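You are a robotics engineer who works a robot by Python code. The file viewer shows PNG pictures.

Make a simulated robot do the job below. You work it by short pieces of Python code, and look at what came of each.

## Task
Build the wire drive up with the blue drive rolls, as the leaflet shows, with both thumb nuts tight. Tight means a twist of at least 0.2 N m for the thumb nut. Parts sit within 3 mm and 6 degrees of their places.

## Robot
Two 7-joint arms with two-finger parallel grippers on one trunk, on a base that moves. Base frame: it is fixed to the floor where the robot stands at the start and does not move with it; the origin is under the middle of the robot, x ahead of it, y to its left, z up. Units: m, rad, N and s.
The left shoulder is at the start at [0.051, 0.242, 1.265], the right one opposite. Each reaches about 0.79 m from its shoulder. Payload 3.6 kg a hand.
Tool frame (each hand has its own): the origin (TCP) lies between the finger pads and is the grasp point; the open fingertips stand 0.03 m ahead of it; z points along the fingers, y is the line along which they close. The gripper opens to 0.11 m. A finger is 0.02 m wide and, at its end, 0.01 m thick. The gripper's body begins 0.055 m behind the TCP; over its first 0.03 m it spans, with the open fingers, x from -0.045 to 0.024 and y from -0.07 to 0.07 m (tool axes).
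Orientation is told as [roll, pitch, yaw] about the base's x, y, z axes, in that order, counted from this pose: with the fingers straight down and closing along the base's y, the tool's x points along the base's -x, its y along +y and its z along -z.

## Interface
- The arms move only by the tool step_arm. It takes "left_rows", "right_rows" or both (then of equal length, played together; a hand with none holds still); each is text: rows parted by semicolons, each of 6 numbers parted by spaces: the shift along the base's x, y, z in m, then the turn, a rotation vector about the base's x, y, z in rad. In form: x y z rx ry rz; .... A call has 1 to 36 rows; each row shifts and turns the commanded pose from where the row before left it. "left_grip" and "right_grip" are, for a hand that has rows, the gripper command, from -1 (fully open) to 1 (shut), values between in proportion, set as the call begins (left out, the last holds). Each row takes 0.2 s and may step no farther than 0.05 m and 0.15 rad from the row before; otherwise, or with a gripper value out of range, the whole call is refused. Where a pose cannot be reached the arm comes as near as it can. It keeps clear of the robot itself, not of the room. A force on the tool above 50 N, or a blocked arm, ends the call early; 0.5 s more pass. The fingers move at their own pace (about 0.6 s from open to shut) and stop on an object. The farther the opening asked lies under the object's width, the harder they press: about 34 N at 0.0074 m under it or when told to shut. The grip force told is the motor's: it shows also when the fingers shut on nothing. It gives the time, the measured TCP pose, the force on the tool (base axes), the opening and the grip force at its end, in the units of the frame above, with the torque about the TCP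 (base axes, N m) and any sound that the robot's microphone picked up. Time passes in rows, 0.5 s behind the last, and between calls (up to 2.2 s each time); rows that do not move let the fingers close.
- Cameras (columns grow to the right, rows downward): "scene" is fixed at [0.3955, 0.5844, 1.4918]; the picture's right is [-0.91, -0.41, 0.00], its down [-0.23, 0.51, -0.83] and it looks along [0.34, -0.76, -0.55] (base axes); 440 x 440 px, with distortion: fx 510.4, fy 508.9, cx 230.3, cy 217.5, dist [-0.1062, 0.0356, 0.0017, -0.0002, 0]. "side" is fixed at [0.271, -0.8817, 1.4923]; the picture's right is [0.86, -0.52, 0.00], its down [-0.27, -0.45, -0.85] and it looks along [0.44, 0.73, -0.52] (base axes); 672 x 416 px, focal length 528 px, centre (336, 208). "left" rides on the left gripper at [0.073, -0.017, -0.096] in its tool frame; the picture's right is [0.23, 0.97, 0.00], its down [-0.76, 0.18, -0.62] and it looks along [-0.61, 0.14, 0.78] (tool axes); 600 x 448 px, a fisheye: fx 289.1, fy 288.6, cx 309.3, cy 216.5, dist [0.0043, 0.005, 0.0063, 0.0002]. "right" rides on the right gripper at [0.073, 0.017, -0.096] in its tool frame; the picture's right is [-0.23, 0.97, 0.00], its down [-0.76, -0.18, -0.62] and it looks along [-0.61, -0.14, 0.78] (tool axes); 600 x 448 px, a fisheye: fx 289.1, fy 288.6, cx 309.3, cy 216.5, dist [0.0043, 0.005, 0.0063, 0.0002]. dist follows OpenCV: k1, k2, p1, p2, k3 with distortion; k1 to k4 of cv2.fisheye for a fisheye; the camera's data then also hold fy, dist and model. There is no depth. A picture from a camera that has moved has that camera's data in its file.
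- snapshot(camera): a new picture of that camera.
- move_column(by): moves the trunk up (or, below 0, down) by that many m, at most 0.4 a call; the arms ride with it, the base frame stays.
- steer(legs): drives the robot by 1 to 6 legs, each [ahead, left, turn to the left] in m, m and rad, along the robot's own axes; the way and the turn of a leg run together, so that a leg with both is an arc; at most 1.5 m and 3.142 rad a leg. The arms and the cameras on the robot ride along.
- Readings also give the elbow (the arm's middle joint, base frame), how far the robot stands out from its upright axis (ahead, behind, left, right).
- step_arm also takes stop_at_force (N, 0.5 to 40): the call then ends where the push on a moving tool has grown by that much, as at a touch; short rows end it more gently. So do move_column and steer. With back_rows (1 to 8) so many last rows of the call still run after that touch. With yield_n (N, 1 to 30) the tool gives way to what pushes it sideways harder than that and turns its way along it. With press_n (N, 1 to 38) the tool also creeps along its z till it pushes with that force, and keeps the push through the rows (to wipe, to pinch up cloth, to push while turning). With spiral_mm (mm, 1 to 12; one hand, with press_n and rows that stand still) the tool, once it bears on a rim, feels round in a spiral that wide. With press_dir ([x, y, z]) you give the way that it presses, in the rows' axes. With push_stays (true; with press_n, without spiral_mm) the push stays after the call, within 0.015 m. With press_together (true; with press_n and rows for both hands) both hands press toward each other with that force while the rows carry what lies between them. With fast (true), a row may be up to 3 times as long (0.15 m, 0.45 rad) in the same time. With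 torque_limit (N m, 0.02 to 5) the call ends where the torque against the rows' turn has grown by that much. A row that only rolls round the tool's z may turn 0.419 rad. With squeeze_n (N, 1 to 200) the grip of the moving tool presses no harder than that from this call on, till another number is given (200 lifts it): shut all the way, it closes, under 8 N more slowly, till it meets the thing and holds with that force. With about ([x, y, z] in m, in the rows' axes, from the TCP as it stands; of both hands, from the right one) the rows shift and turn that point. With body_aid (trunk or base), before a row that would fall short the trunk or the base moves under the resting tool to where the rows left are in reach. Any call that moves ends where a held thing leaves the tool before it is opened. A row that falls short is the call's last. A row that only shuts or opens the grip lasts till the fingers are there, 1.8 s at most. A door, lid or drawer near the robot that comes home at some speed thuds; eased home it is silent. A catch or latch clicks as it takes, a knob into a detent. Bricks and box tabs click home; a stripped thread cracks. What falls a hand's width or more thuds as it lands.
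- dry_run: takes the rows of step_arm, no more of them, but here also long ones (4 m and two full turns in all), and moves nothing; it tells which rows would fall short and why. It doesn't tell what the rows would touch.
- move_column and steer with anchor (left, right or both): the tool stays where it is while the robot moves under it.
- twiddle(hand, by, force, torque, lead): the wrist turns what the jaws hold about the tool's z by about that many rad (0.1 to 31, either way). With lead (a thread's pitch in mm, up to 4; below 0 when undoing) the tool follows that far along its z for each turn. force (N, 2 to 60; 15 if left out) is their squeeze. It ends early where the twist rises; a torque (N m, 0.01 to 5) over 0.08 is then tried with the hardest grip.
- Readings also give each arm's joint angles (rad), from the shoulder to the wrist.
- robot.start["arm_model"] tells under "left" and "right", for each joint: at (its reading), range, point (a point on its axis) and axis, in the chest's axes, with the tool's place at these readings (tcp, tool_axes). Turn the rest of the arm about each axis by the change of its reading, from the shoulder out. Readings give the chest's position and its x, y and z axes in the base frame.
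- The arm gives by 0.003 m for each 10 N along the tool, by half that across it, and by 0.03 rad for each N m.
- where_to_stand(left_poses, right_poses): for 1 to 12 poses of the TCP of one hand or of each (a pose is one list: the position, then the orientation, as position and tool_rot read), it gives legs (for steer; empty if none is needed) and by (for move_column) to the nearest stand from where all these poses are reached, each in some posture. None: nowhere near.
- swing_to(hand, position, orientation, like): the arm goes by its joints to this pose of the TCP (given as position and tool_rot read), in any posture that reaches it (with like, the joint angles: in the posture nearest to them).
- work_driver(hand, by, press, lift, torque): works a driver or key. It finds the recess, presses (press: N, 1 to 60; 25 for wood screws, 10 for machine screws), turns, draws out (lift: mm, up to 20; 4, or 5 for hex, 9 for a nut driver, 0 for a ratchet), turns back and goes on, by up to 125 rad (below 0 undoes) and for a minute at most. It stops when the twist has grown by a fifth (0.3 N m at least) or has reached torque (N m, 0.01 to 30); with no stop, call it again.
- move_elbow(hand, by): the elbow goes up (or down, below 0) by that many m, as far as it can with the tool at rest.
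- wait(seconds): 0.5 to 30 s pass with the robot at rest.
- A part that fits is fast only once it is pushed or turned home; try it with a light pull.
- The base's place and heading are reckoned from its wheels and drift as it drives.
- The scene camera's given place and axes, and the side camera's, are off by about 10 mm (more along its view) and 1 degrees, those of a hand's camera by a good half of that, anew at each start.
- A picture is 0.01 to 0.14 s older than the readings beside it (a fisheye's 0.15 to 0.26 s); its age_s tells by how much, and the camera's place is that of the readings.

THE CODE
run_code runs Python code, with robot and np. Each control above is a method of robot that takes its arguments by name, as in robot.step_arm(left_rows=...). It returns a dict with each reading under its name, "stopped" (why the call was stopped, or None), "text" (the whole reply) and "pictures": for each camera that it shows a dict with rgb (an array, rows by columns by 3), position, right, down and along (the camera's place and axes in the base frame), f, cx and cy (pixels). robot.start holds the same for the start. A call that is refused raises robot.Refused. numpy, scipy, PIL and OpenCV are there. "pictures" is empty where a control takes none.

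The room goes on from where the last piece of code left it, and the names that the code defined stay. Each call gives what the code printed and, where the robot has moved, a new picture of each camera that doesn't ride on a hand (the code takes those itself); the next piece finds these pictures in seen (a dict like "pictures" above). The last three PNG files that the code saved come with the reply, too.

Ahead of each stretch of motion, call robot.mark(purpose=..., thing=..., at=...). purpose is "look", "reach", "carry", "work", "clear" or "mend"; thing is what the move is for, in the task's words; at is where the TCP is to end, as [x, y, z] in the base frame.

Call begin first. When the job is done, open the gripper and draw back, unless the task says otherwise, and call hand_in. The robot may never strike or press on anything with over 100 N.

Request:
begin()

```text
The code runs in /workdir/runs/start0.
time: 0.0
left_position: [0.4122, -0.0206, 1.1619]
left_tool_rot: [0.001, 0.001, 0.001]
left_contact_force: [-0.3, 0.5, -0.4]
left_wrist_torque: [0.01, -0.01, -0.01]
left_grip_width: 0.1102
left_finger_force: 0.2
left_joint angles: [1.943, 0.162, -1.625, 1.632, 2.452, -1.88, 2.061]
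left_elbow: [0.3498, 0.2639, 1.3512]
right_position: [0.323, -0.3482, 1.2583]
right_tool_rot: [0.003, 0.0, 0.002]
right_contact_force: [1.0, -0.1, -0.7]
right_wrist_torque: [0.01, -0.03, 0.02]
right_grip_width: 0.1097
right_finger_force: 0.1
right_joint angles: [0.183, 2.396, 0.099, 2.119, 2.861, -1.583, 0.908]
right_elbow: [0.0552, -0.4509, 1.4967]
trunk travel left (down, up): [-0.38, 0.383]
robot x, y, heading: [-0.0025, -0.0012, -0.002]
stands out: [0.469, 0.27, 0.316, 0.528]
chest position: [0.031, 0.0001, 1.2674]
chest axes: [[0.9963, 0.0, -0.0859], [0.0, 1.0, 0.0002], [0.0859, -0.0002, 0.9963]]
at 0 s; pictures: scene, side
```

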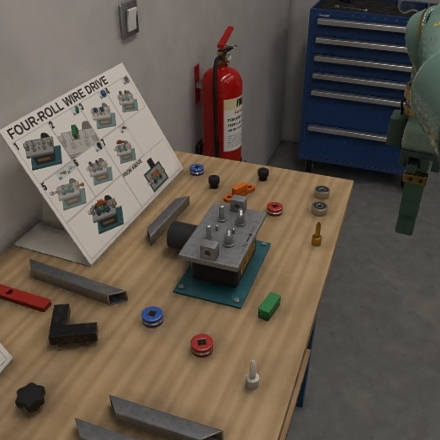

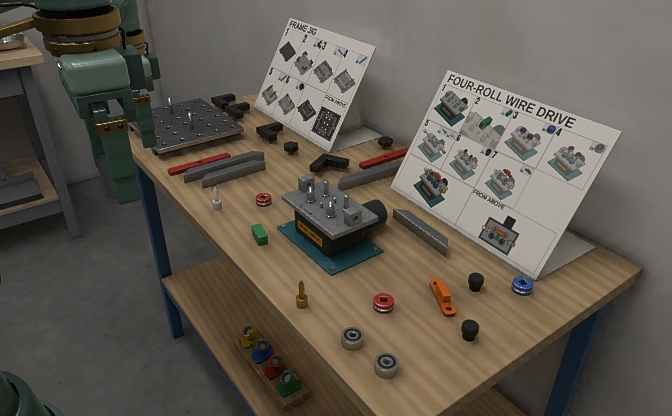

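```python
from PIL import Image
import cv2, json
print(robot.start.keys())
for k,v in robot.start.items():
    if k not in('pictures','text'): print(k,v)
P=robot.start['pictures']
for c in P:
    print(c,{k:v for k,v in P[c].items() if k!='rgb'})
def up(rgb,box,s,name):
    im=Image.fromarray(rgb).crop(box)
    im=im.resize((int(im.width*s),int(im.height*s)),Image.BICUBIC); im.save(name); return im
up(P['side']['rgb'],(380,60,640,290),5,'a.png')
l=robot.snapshot(camera='left'); r=robot.snapshot(camera='right')
print(l.keys()); print(l['text'])
Image.fromarray(np.hstack([l['pictures']['left']['rgb'],r['pictures']['right']['rgb']])).save('b.png')
up(P['scene']['rgb'],(0,50,200,270),5,'c.png')
```

```text
dict_keys(['stopped', 'text', 'time', 'left_position', 'left_tool_rot', 'left_contact_force', 'left_wrist_torque', 'left_grip_width', 'left_finger_force', 'left_joint angles', 'left_elbow', 'right_position', 'right_tool_rot', 'right_contact_force', 'right_wrist_torque', 'right_grip_width', 'right_finger_force', 'right_joint angles', 'right_elbow', 'trunk travel left (down, up)', 'robot x, y, heading', 'stands out', 'chest position', 'chest axes', 'pictures', 'arm_model'])
stopped None
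time 0.0
left_position [0.4122, -0.0206, 1.1619]
left_tool_rot [0.001, 0.001, 0.001]
left_contact_force [-0.3, 0.5, -0.4]
left_wrist_torque [0.01, -0.01, -0.01]
left_grip_width 0.1102
left_finger_force 0.2
left_joint angles [1.943, 0.162, -1.625, 1.632, 2.452, -1.88, 2.061]
left_elbow [0.3498, 0.2639, 1.3512]
right_position [0.323, -0.3482, 1.2583]
right_tool_rot [0.003, 0.0, 0.002]
right_contact_force [1.0, -0.1, -0.7]
right_wrist_torque [0.01, -0.03, 0.02]
right_grip_width 0.1097
right_finger_force 0.1
right_joint angles [0.183, 2.396, 0.099, 2.119, 2.861, -1.583, 0.908]
right_elbow [0.0552, -0.4509, 1.4967]
trunk travel left (down, up) [-0.38, 0.383]
robot x, y, heading [-0.0025, -0.0012, -0.002]
stands out [0.469, 0.27, 0.316, 0.528]
chest position [0.031, 0.0001, 1.2674]
chest axes [[0.9963, 0.0, -0.0859], [0.0, 1.0, 0.0002], [0.0859, -0.0002, 0.9963]]
arm_model {'left': {'at': [1.94203, 0.16162, -1.6242, 1.63188, 2.45201, -1.8792, 2.06054], 'range': [[-1.15192, 2.96706], [-0.40143, 2.56563], [-2.56563, 2.56563], [0.03491, 2.51327], [-2.86234, 2.86234], [-2.86234, 2.86234], [-3.00197, 3.00197]], 'point': [[0.0195, 0.1739, 0.0002], [0.0195, 0.2419, 0.0002], [0.1055, 0.257, 0.0337], [0.3113, 0.2634, 0.1123], [0.3488, 0.1748, 0.1215], [0.3708, -0.0198, 0.1189], [0.3755, -0.0198, 0.0641]], 'axis': [[0.0, -1.0, 0.0002], [-0.3631, 0.0002, 0.9317], [-0.9196, -0.1609, -0.3584], [0.3546, 0.0526, -0.9335], [-0.1127, 0.9935, 0.0132], [-0.8046, 0.4064, 0.4329], [-0.0857, -0.0002, 0.9963]], 'slides': [False, False, False, False, False, False, False], 'tcp': [0.3871, -0.0198, -0.0704], 'tool_axes': [[-0.9963, -0.001, -0.0857], [-0.001, 1.0, 0.0002], [0.0857, 0.0002, -0.9963]]}, 'right': {'at': [0.18326, 2.39599, 0.09879, 2.11848, 2.8599, -1.58266, 0.90844], 'range': [[-1.15192, 2.96706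], [-0.40143, 2.56563], [-2.56563, 2.56563], [0.03491, 2.51327], [-2.86234, 2.86234], [-2.86234, 2.86234], [-3.00197, 3.00197]], 'point': [[0.0195, -0.1735, 0.0003], [0.0195, -0.2415, 0.0003], [0.0069, -0.305, 0.0679], [0.0058, -0.451, 0.2329], [0.0996, -0.4286, 0.2394], [0.2748, -0.3473, 0.2071], [0.2795, -0.3473, 0.1523]], 'axis': [[0.0, -1.0, 0.0002], [-0.9832, 0.0, -0.1826], [-0.1342, -0.6783, 0.7224], [-0.2202, 0.7312, 0.6457], [0.8947, 0.415, -0.1648], [0.7242, -0.5309, -0.44], [0.0857, 0.0007, -0.9963]], 'slides': [False, False, False, False, False, False, False], 'tcp': [0.2911, -0.3472, 0.0178], 'tool_axes': [[-0.9963, -0.0019, -0.0857], [-0.0019, 1.0, 0.0005], [0.0857, 0.0007, -0.9963]]}}
scene {'position': array([0.3955, 0.5844, 1.4918]), 'right': array([-0.9131, -0.4077,  0.    ]), 'down': array([-0.2261,  0.5065, -0.8321]), 'along': array([ 0.3392, -0.7598, -0.5547]), 'f': 510.4, 'cx': 230.3, 'cy': 217.5, 'fy': 508.9, 'dist': array([-0.1062,  0.0356,  0.0017, -0.0002,  0.    ]), 'model': 'radial', 'age_s': 0.042}
right {'position': array([ 0.2513, -0.3304,  1.3535]), 'right': array([0.224 , 0.9746, 0.001 ]), 'down': array([ 0.7637, -0.1762,  0.6211]), 'along': array([ 0.6054, -0.1384, -0.7838]), 'f': 289.1, 'cx': 309.3, 'cy': 216.5, 'fy': 288.6, 'dist': array([0.0043, 0.005 , 0.0063, 0.0002]), 'model': 'fisheye', 'age_s': 0.229}
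left {'position': array([ 0.3397, -0.0382,  1.2579]), 'right': array([-2.275e-01,  9.738e-01, -6.000e-04]), 'down': array([0.7617, 0.1783, 0.6228]), 'along': array([ 0.6067,  0.1413, -0.7824]), 'f': 289.1, 'cx': 309.3, 'cy': 216.5, 'fy': 288.6, 'dist': array([0.0043, 0.005 , 0.0063, 0.0002]), 'model': 'fisheye', 'age_s': 0.201}
side {'position': array([ 0.271 , -0.8817,  1.4923]), 'right': array([ 0.8571, -0.5151,  0.    ]), 'down': array([-0.2697, -0.4487, -0.852 ]), 'along': array([ 0.4388,  0.7303, -0.5235]), 'f': 528.4, 'cx': 336.0, 'cy': 208.0, 'age_s': 0.034}
dict_keys(['stopped', 'text', 'taken', 'pictures'])
taken
at 0 s; pictures: a.png, b.png, c.png
```

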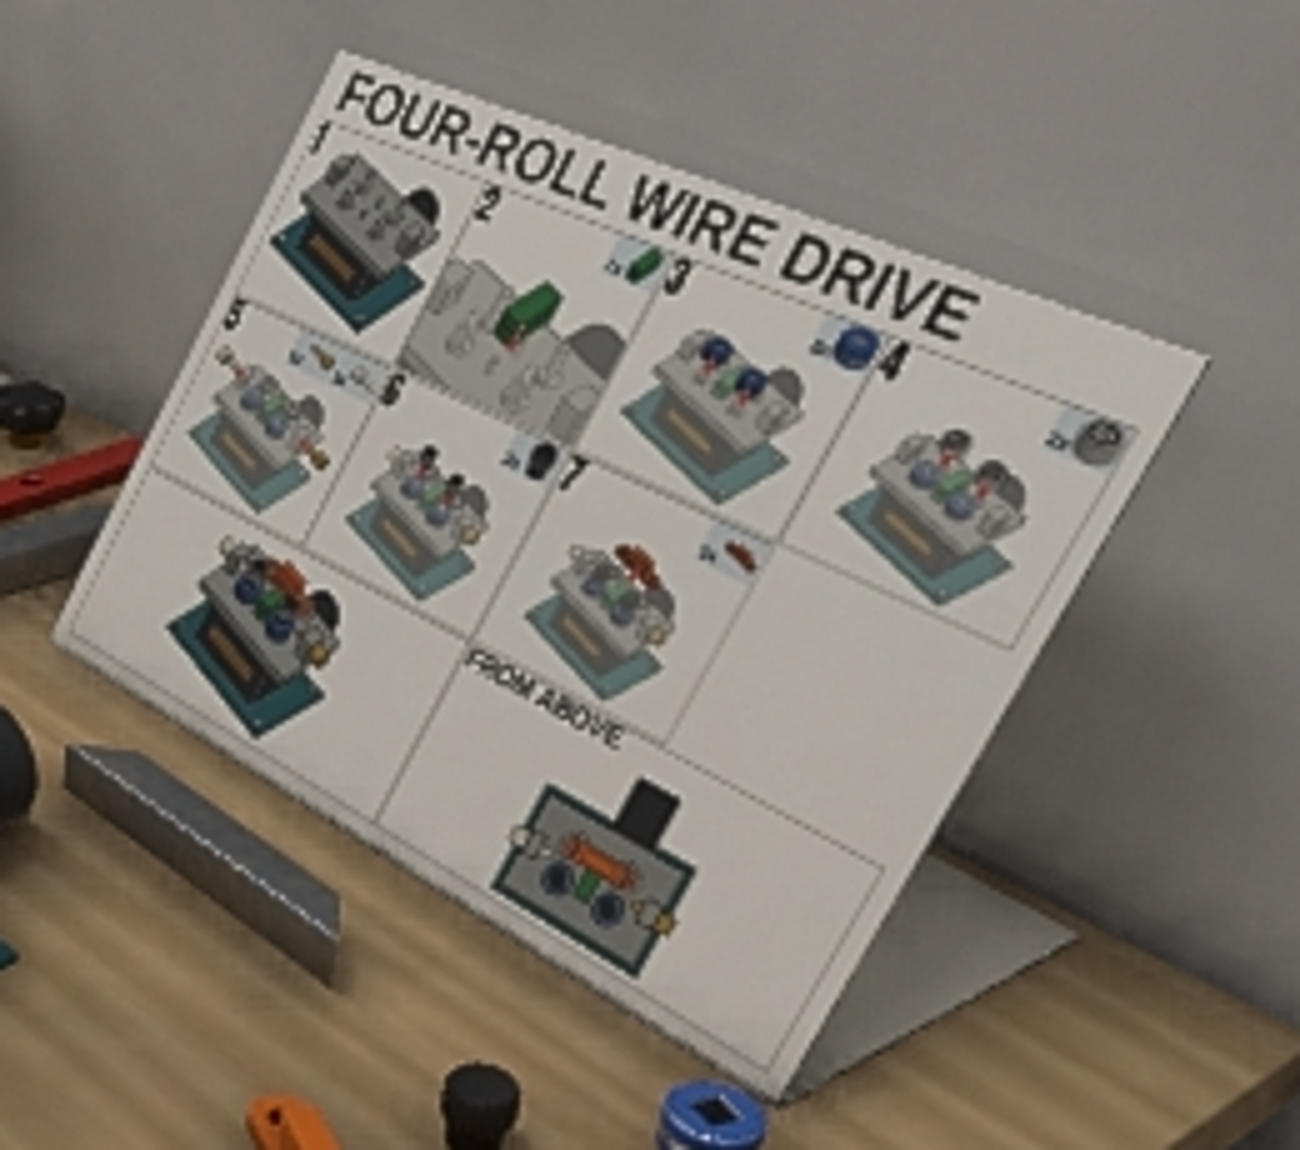

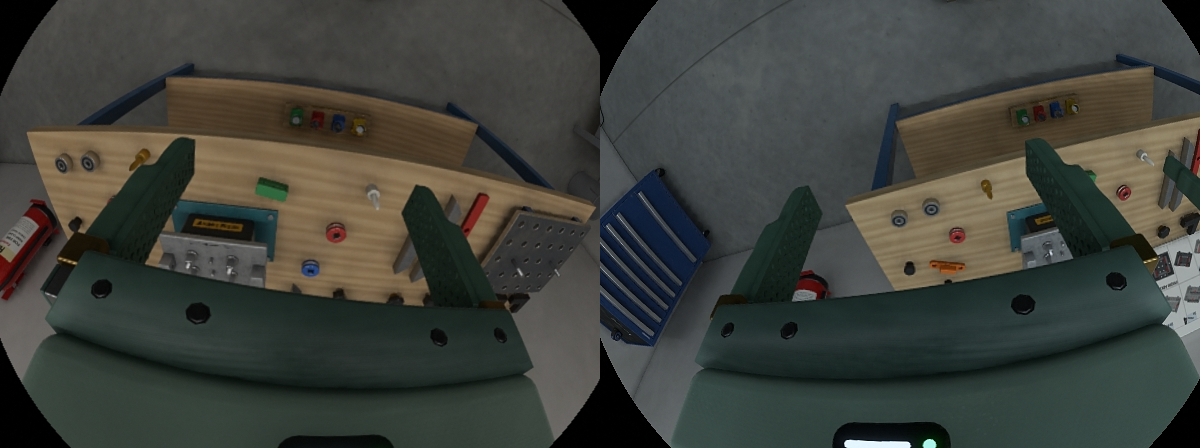

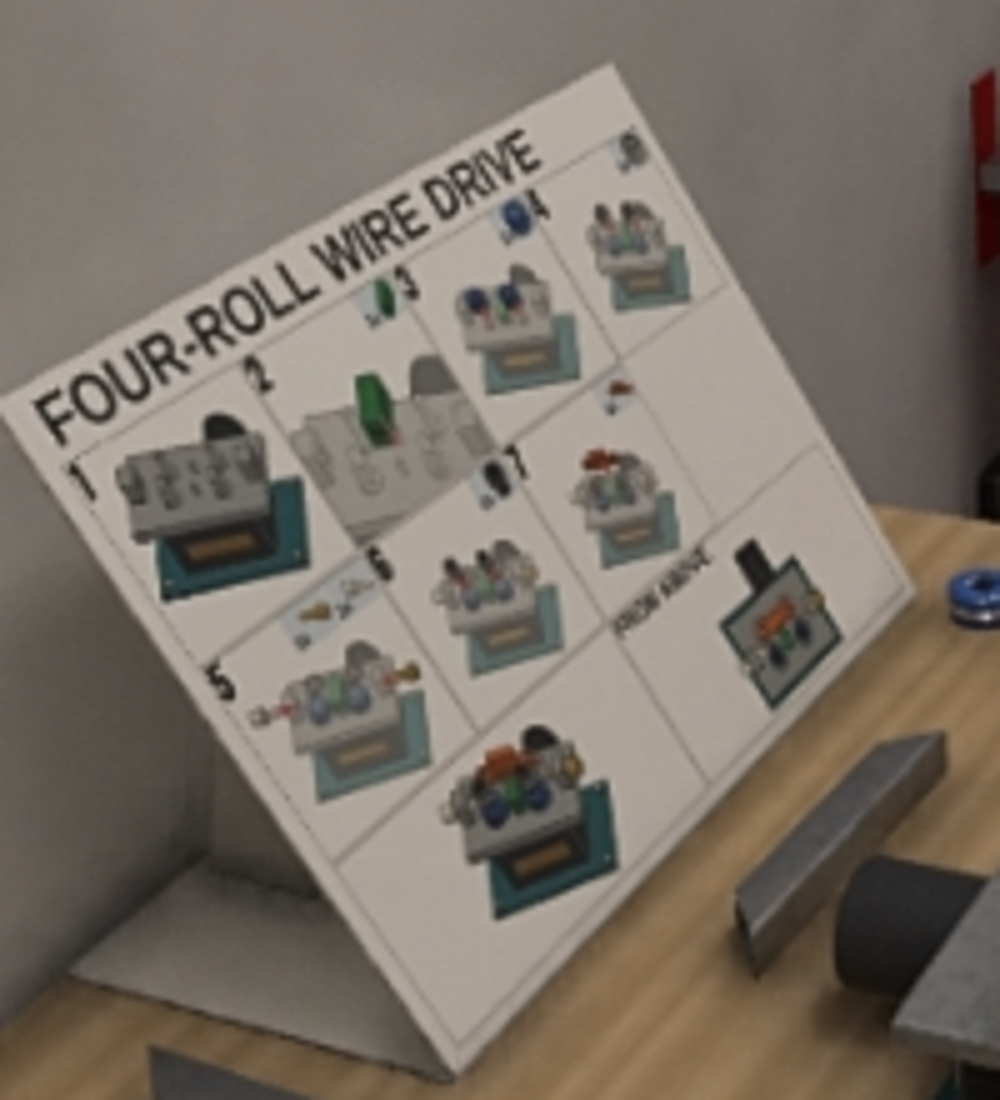

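```python
def snap(c): return robot.snapshot(camera=c)['pictures'][c]
a=snap('side'); b=snap('side')
print(np.abs(a['rgb'].astype(int)-b['rgb']).mean(), np.abs(a['rgb'].astype(int)-P['side']['rgb']).mean())
def avg(c,n=8):
    ps=[snap(c) for i in range(n)]
    p=dict(ps[0]); p['rgb']=np.mean([q['rgb'] for q in ps],0).round().astype(np.uint8); return p
S0={c:avg(c) for c in ['scene','side','left','right']}
up(S0['side']['rgb'],(200,160,420,320),6,'a.png')
up(S0['side']['rgb'],(320,250,560,390),6,'b.png')
up(S0['scene']['rgb'],(130,150,340,400),5,'c.png')
```

```text
0.8285423344017094 0.9083032852564102
at 0 s; pictures: a.png, b.png, c.png
```

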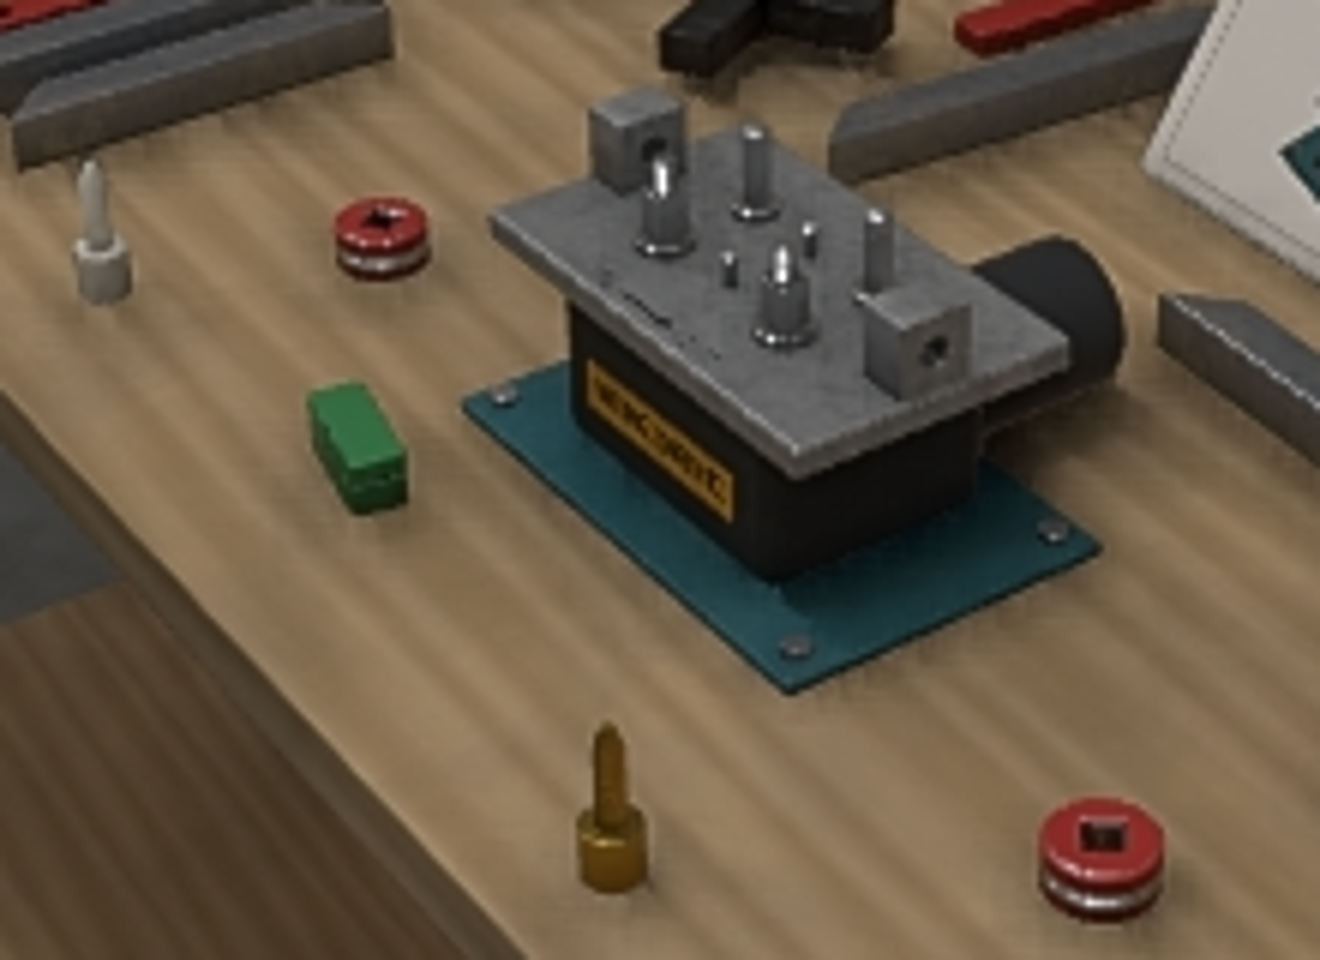

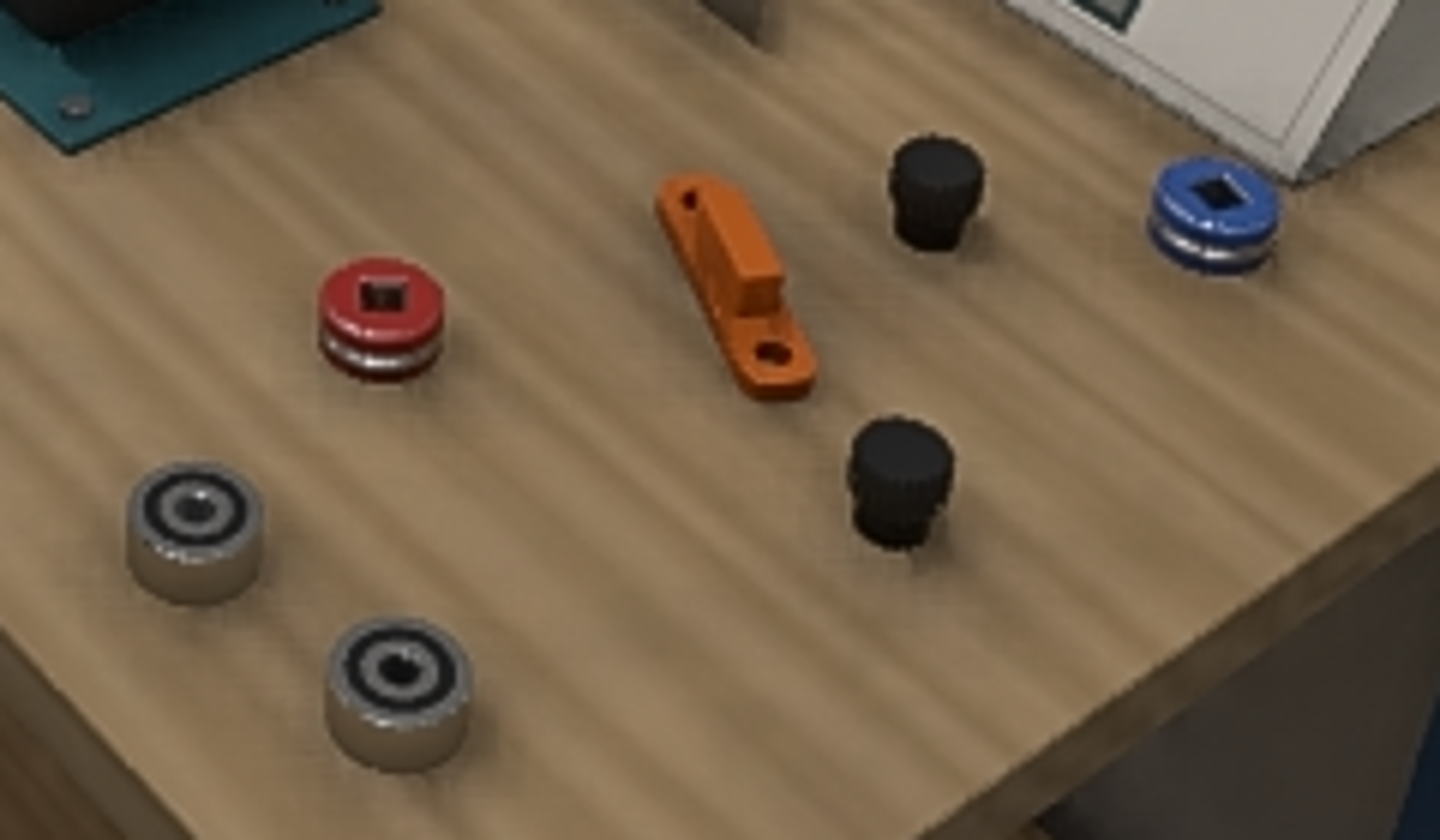

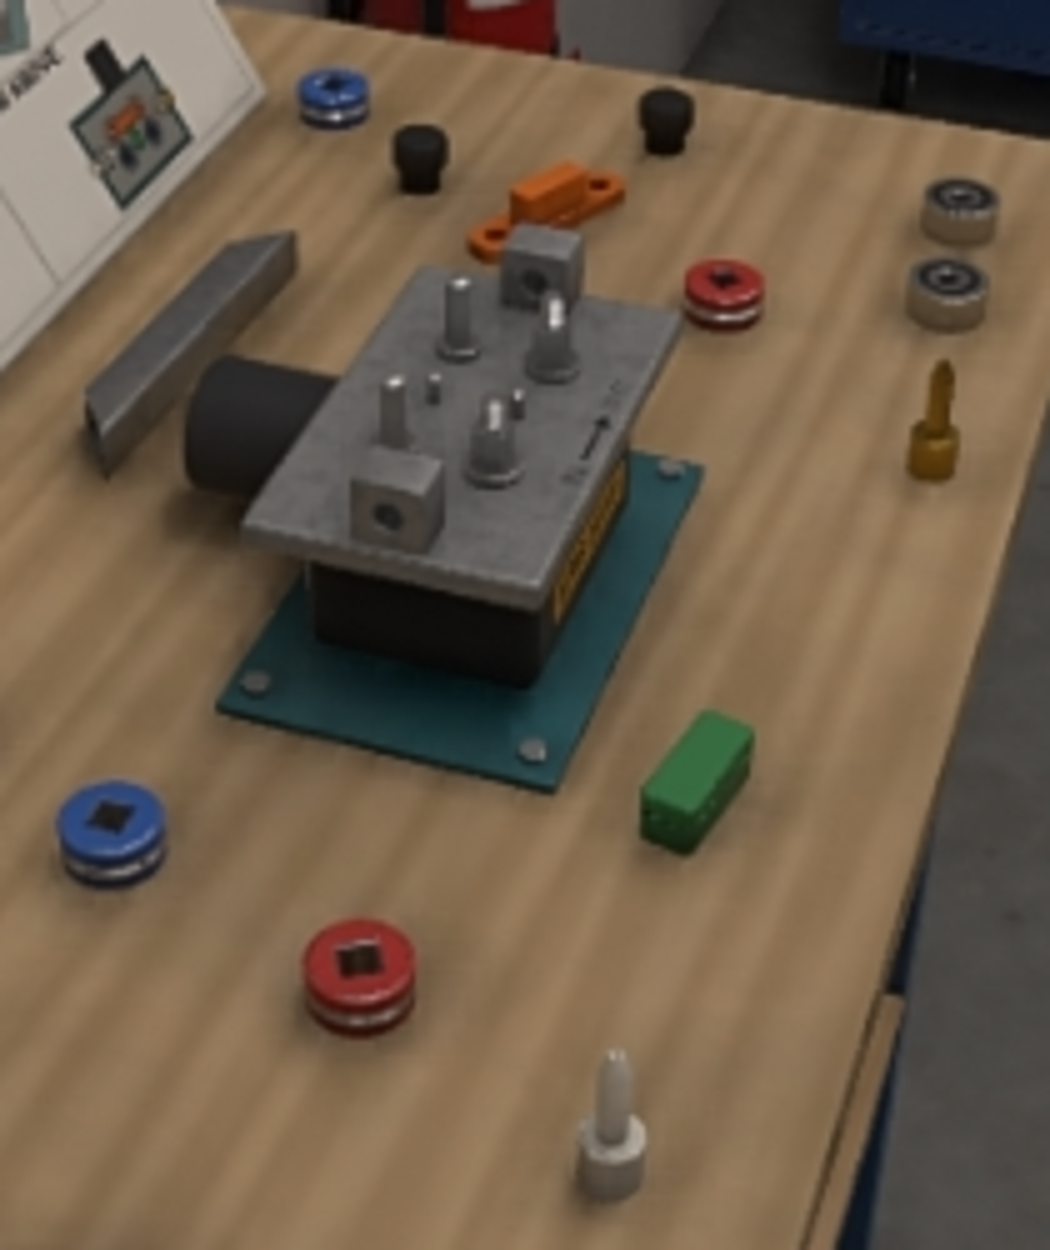

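```python
def rect(rgb,pts,W=1500,H=1150):
    M=cv2.getPerspectiveTransform(np.float32(pts),np.float32([[0,0],[W,0],[W,H],[0,H]]))
    return cv2.warpPerspective(rgb,M,(W,H),flags=cv2.INTER_LANCZOS4)
pts=np.array([[340,50],[1212,356],[780,1103],[52,638]])/5+[380,60]-0.5
im=rect(S0['side']['rgb'],pts)
bl=cv2.GaussianBlur(im,(0,0),6); im2=np.clip(im*1.0+0.8*(im*1.0-bl),0,255)
Image.fromarray(np.clip(im2*1.3,0,255).astype(np.uint8)).save('a.png')
up(S0['left']['rgb'],(140,160,400,310),5,'b.png')
up(S0['right']['rgb'],(260,140,560,300),5,'c.png')
```

```text
at 0 s; pictures: a.png, b.png, c.png
```

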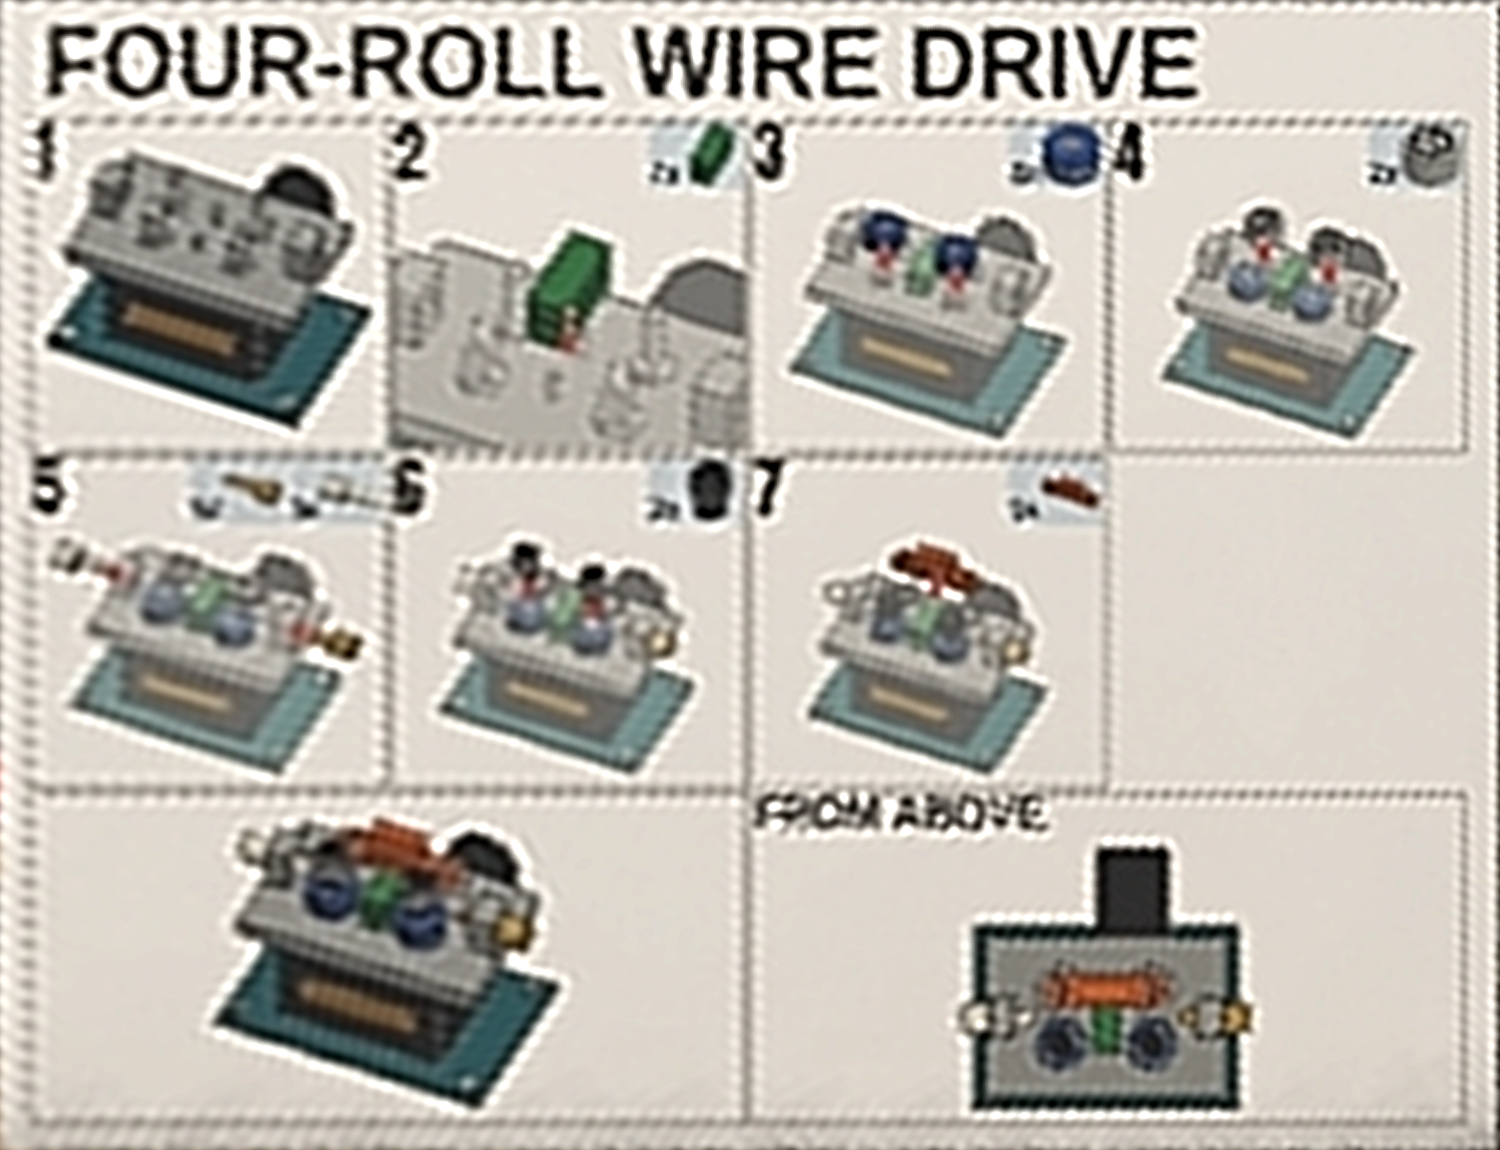

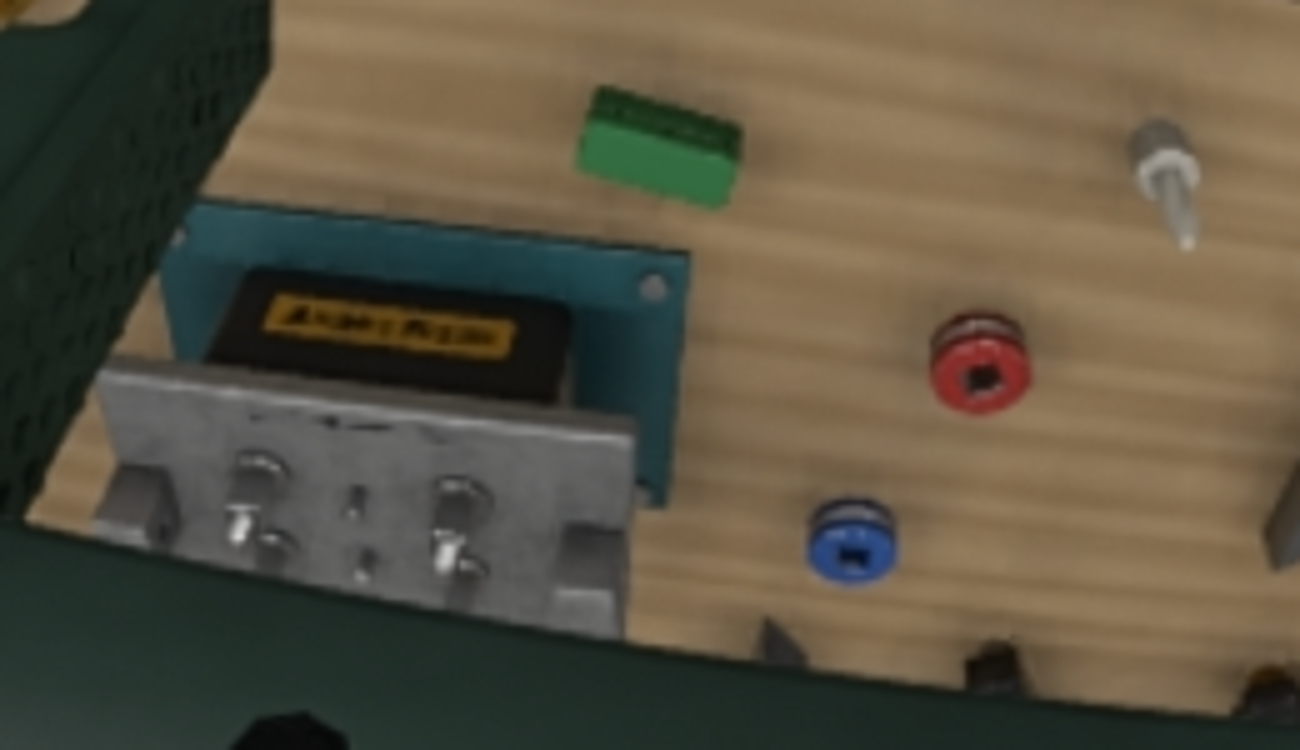

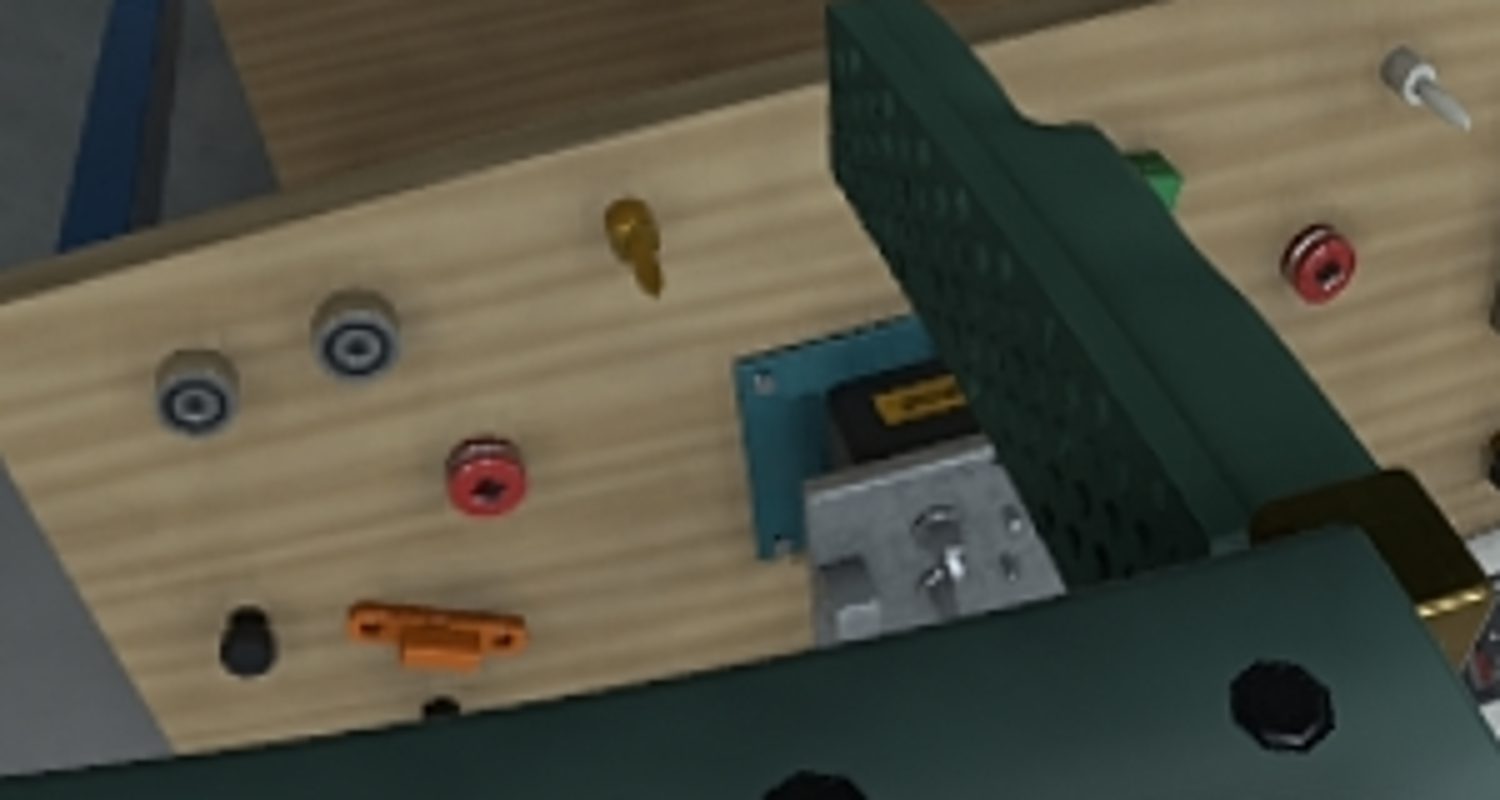

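```python
from scipy.spatial.transform import Rotation as Rot
from scipy.optimize import least_squares
CORR={c:np.zeros(6) for c in ['scene','side','left','right']}
def camRT(p,cn,corr=None):
    c=CORR[cn] if corr is None else corr
    R=np.array([p['right'],p['down'],p['along']]).T
    U,_,Vt=np.linalg.svd(R); R=U@Vt
    return R@Rot.from_rotvec(c[3:]).as_matrix(), np.array(p['position'])+R@c[:3]
def proj(p,cn,X,corr=None):
    R,t=camRT(p,cn,corr); X=np.atleast_2d(X); Y=(X-t)@R
    fx=p['f']; fy=p.get('fy',fx); m=p.get('model')
    if m=='fisheye':
        r=np.hypot(Y[:,0],Y[:,1])+1e-12; th=np.arctan2(r,Y[:,2]); k=p['dist']
        td=th*(1+k[0]*th**2+k[1]*th**4+k[2]*th**6+k[3]*th**8)
        x=Y[:,0]/r*td; y=Y[:,1]/r*td
    else:
        x=Y[:,0]/Y[:,2]; y=Y[:,1]/Y[:,2]
        if m=='radial':
            k1,k2,p1,p2,k3=p['dist']; r2=x*x+y*y; f=1+k1*r2+k2*r2*r2+k3*r2**3
            x,y=x*f+2*p1*x*y+p2*(r2+2*x*x), y*f+p1*(r2+2*y*y)+2*p2*x*y
    return np.stack([fx*x+p['cx'],fy*y+p['cy']],1)
def ray(p,cn,uv,corr=None):
    R,t=camRT(p,cn,corr); fx=p['f']; fy=p.get('fy',fx); m=p.get('model')
    x=(uv[0]-p['cx'])/fx; y=(uv[1]-p['cy'])/fy
    if m=='fisheye':
        td=np.hypot(x,y)+1e-12; k=p['dist']; th=td
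        for i in range(20): th=td/(1+k[0]*th**2+k[1]*th**4+k[2]*th**6+k[3]*th**8)
        d=np.array([x/td*np.sin(th),y/td*np.sin(th),np.cos(th)])
    else:
        if m=='radial':
            q=cv2.undistortPoints(np.array([[[x,y]]],float),np.eye(3),np.array(p['dist']))[0,0]; x,y=q
        d=np.array([x,y,1.]); d/=np.linalg.norm(d)
    return t,R@d
def onz(p,cn,uv,z):
    t,d=ray(p,cn,uv); return t+d*(z-t[2])/d[2]
def tri(rs):
    A=np.zeros((3,3)); b=np.zeros(3)
    for t,d in rs:
        M=np.eye(3)-np.outer(d,d); A+=M; b+=M@t
    return np.linalg.solve(A,b)
VIEWS={c+'0':(c,S0[c]) for c in S0}
OBS=[]
def add(view,org,s,d,sig=0.5):
    for k,uv in d.items(): OBS.append((view,k,np.array(uv)/s+np.array(org)-0.5,sig))
add('side0',(200,160),6,dict(tNR=(790,693),tNL=(463,405),tFR=(1102,546),sNL=(503,394),sNR=(795,646),sFR=(1053,529),pNL=(490,213),pNR=(797,457),pFR=(1069,345),dL=(660,160),dR=(783,248),bL=(755,128),bR=(877,213),gN=(729,255),gF=(809,226),wtip=(92,160),btip=(609,723),redL=(382,218),redR=(1102,836)))
add('side0',(320,250),6,dict(be1=(196,509),be2=(399,669),nutA=(937,160),nutB=(902,446),blueR=(1215,192),h1=(690,199),h2=(772,353)))
add('scene0',(130,150),5,dict(blueR=(334,87),nutA=(420,140),nutB=(666,101),h1=(494,234),h2=(600,185),redR=(724,279),be2=(960,195),be1=(947,277),btip=(944,360),wtip=(617,1050),redL=(360,959),blueL=(112,817),tNL=(553,793),tFL=(218,707),tNR=(704,466),sNL=(532,749),sFL=(255,682),sNR=(671,467),pNL=(541,589),pFL=(245,522),pNR=(683,313),dL=(494,400),dR=(556,293),bL=(394,379),bR=(459,281),gN=(518,393),gF=(434,377)))
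add('left0',(140,160),5,dict(wtip=(1187,247),redL=(982,377),blueL=(853,556),tNL=(690,253),tFL=(667,507),sNL=(653,287),pNL=(634,437),pNR=(98,372),dL=(447,567),dR=(238,540)))
add('right0',(260,140),5,dict(btip=(658,296),be1=(356,347),be2=(195,403),redR=(487,488),nutB=(247,655),h2=(371,628),h1=(504,639),tNR=(735,360),tFR=(758,560),sNR=(764,382),pNR=(806,492),redL=(1328,273),wtip=(1468,126)))
PTS={}
def ba(extra=None,verbose=True):
    names=sorted({o[1] for o in OBS}); names=[n for n in names if sum(o[1]==n for o in OBS)>=2]
    X0=np.array([tri([ray(VIEWS[o[0]][1],VIEWS[o[0]][0],o[2]) for o in OBS if o[1]==n]) for n in names])
    cs=list(CORR); sg={'scene':[.007]*2+[.012]+[.012]*3,'side':[.007]*2+[.012]+[.012]*3,'left':[.004]*3+[.007]*3,'right':[.004]*3+[.007]*3}
    byv={}
    for o in OBS:
        if o[1] in names: byv.setdefault(o[0],[]).append(o)
    def f(x,det=False):
        C={c:x[6*i:6*i+6] for i,c in enumerate(cs)}; X=x[24:].reshape(-1,3); r=[]
        for v,os_ in byv.items():
            cn,p=VIEWS[v]; e=proj(p,cn,X[[names.index(o[1]) for o in os_]],C[cn])-np.array([o[2] for o in os_])
            if det: print(v,'rms',np.sqrt((e**2).mean()).round(2),[(o[1],ee.round(1).tolist()) for o,ee in zip(os_,e) if np.hypot(*ee)>1.2])
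            r.append((e/np.array([o[3] for o in os_])[:,None]).ravel())
        for c in cs: r.append(C[c]/sg[c])
        if extra: r.append(np.array(extra(dict(zip(names,X)),C)))
        return np.concatenate(r)
    s=least_squares(f,np.concatenate([CORR[c] for c in cs]+[X0.ravel()]),x_scale=1e-3,loss='soft_l1',f_scale=2)
    for i,c in enumerate(cs): CORR[c]=s.x[6*i:6*i+6]
    PTS.update(dict(zip(names,s.x[24:].reshape(-1,3))))
    if verbose:
        f(s.x,True)
        for c in cs: print(c,CORR[c].round(4))
        for n in names: print(n,PTS[n].round(4))
def ex0(X,C):
    r=[]
    for g in [['tNR','tNL','tFR','tFL'],['pNR','pNL','pFR','pFL'],['redL','redR','blueL','blueR'],['be1','be2'],['nutA','nutB'],['dL','dR'],['bL','bR'],['h1','h2'],['gN','gF']]:
        g=[n for n in g if n in X]
        if len(g)>1:
            z=np.array([X[n][2] for n in g]); r+=list((z-z.mean())/0.0003)
    return r
np.set_printoptions(suppress=True,linewidth=160)
ba(ex0)
```

```text
side0 rms 0.17 []
scene0 rms 0.22 []
left0 rms 0.26 []
right0 rms 0.27 []
scene [-0.0006  0.0007  0.0064 -0.0034  0.0014 -0.0031]
side [-0.0015  0.001   0.004  -0.0035  0.0012 -0.0036]
left [ 0.0037  0.0002 -0.0019 -0.0024  0.0051  0.0015]
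right [-0.0029  0.0016  0.0019  0.0018 -0.0078 -0.0016]
bL [ 0.731  -0.0738  0.979 ]
bR [ 0.7371 -0.1413  0.9789]
be1 [ 0.6062 -0.3742  0.8802]
be2 [ 0.6203 -0.446   0.8802]
blueL [0.7678 0.07   0.8803]
blueR [ 0.9369 -0.4204  0.8803]
btip [ 0.5786 -0.2554  0.9178]
dL [ 0.6933 -0.077   0.9791]
dR [ 0.6998 -0.1458  0.9792]
gF [ 0.7318 -0.1077  0.9584]
gN [ 0.6998 -0.1108  0.9584]
h1 [ 0.809  -0.3348  0.8718]
h2 [ 0.7839 -0.3992  0.8717]
nutA [ 0.8669 -0.3745  0.8895]
nutB [ 0.7737 -0.4589  0.8895]
pNL [ 0.6544 -0.0266  0.9456]
pNR [ 0.6706 -0.2033  0.9455]
redL [0.6634 0.0924 0.8804]
redR [ 0.6964 -0.3312  0.8804]
sNL [ 0.6559 -0.0273  0.8717]
sNR [ 0.6713 -0.2015  0.8717]
tFL [ 0.7715 -0.0063  0.8657]
tFR [ 0.79   -0.2015  0.8657]
tNL [ 0.6436 -0.0169  0.8655]
tNR [ 0.6616 -0.214   0.8657]
wtip [0.5649 0.1243 0.9192]
at 0 s; pictures: none, as the robot has not moved
```

```python
def grid(rgb,box,s,name=None,step=10,pts=None,gain=1.0):
    from PIL import ImageDraw
    im=Image.fromarray(np.clip(rgb*float(gain),0,255).astype(np.uint8)).crop(box); im=im.resize((int(im.width*s),int(im.height*s)),Image.BICUBIC)
    d=ImageDraw.Draw(im)
    if step:
        for x in range((box[0]//step+1)*step,box[2],step):
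            X=(x+.5-box[0])*s; d.line([X,0,X,8],fill='yellow'); d.text((X+2,8),str(x),fill='yellow')
        for y in range((box[1]//step+1)*step,box[3],step):
            Y=(y+.5-box[1])*s; d.line([0,Y,8,Y],fill='yellow'); d.text((10,Y-5),str(y),fill='yellow')
    if pts is not None:
        for L in pts:
            q=[((u+.5-box[0])*s,(v+.5-box[1])*s) for u,v in np.atleast_2d(L)]
            if len(q)==1: d.ellipse([q[0][0]-2,q[0][1]-2,q[0][0]+2,q[0][1]+2],fill='red')
            else: d.line(q,fill='red',width=1)
    if name: im.save(name)
    return im
grid(S0['side']['rgb'],(30,0,190,230),5,'a.png',gain=1.6)
grid(S0['scene']['rgb'],(360,0,440,250),5,'b.png',gain=1.6)
grid(S0['side']['rgb'],(280,165,380,245),14,'c.png',gain=1.4)
ZT=0.863
for uv in [(353,181),(284,435)]: print(onz(S0['scene'],'scene',uv,ZT))
for uv in [(200,224),(287,318)]: print(onz(S0['side'],'side',uv,ZT))
for uv in [(28,131),(300,141),(590,205)]: print(onz(S0['left'],'left',uv,ZT))
# green top corners
for uv in [(600,110),(742,155),(722,210),(577,162)]: print('g',onz(S0['left'],'left',np.array(uv)/5+[139.5,159.5],ZT+0.021))
for uv in [(707,711),(754,727),(690,812),(641,794)]: print('g',onz(S0['scene'],'scene',np.array(uv)/5+[129.5,149.5],ZT+0.021))
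for uv in [(308,393),(358,383),(406,455),(352,468)]: print('g',onz(S0['side'],'side',np.array(uv)/6+[199.5,159.5],ZT+0.021))
```

```text
[ 0.56512068 -0.54452293  0.863     ]
[0.49273595 0.18463211 0.863     ]
[0.50915631 0.08032662 0.863     ]
[ 0.54143534 -0.27199443  0.863     ]
[ 0.5613526  -0.54828469  0.863     ]
[ 0.50976347 -0.00666396  0.863     ]
[0.45321725 0.70944025 0.863     ]
g [ 0.58004845 -0.05460352  0.884     ]
g [ 0.58683707 -0.00868918  0.884     ]
g [ 0.60906385 -0.01099958  0.884     ]
g [ 0.60082715 -0.0592533   0.884     ]
g [ 0.60336543 -0.05771439  0.884     ]
g [ 0.58557749 -0.0566496   0.884     ]
g [ 0.59108599 -0.00844683  0.884     ]
g [ 0.60917914 -0.00974678  0.884     ]
g [ 0.59018267 -0.00888827  0.884     ]
g [ 0.60753462 -0.01190458  0.884     ]
g [ 0.60350383 -0.06029184  0.884     ]
g [ 0.58490155 -0.0580703   0.884     ]
at 0 s; pictures: a.png, b.png, c.png
```

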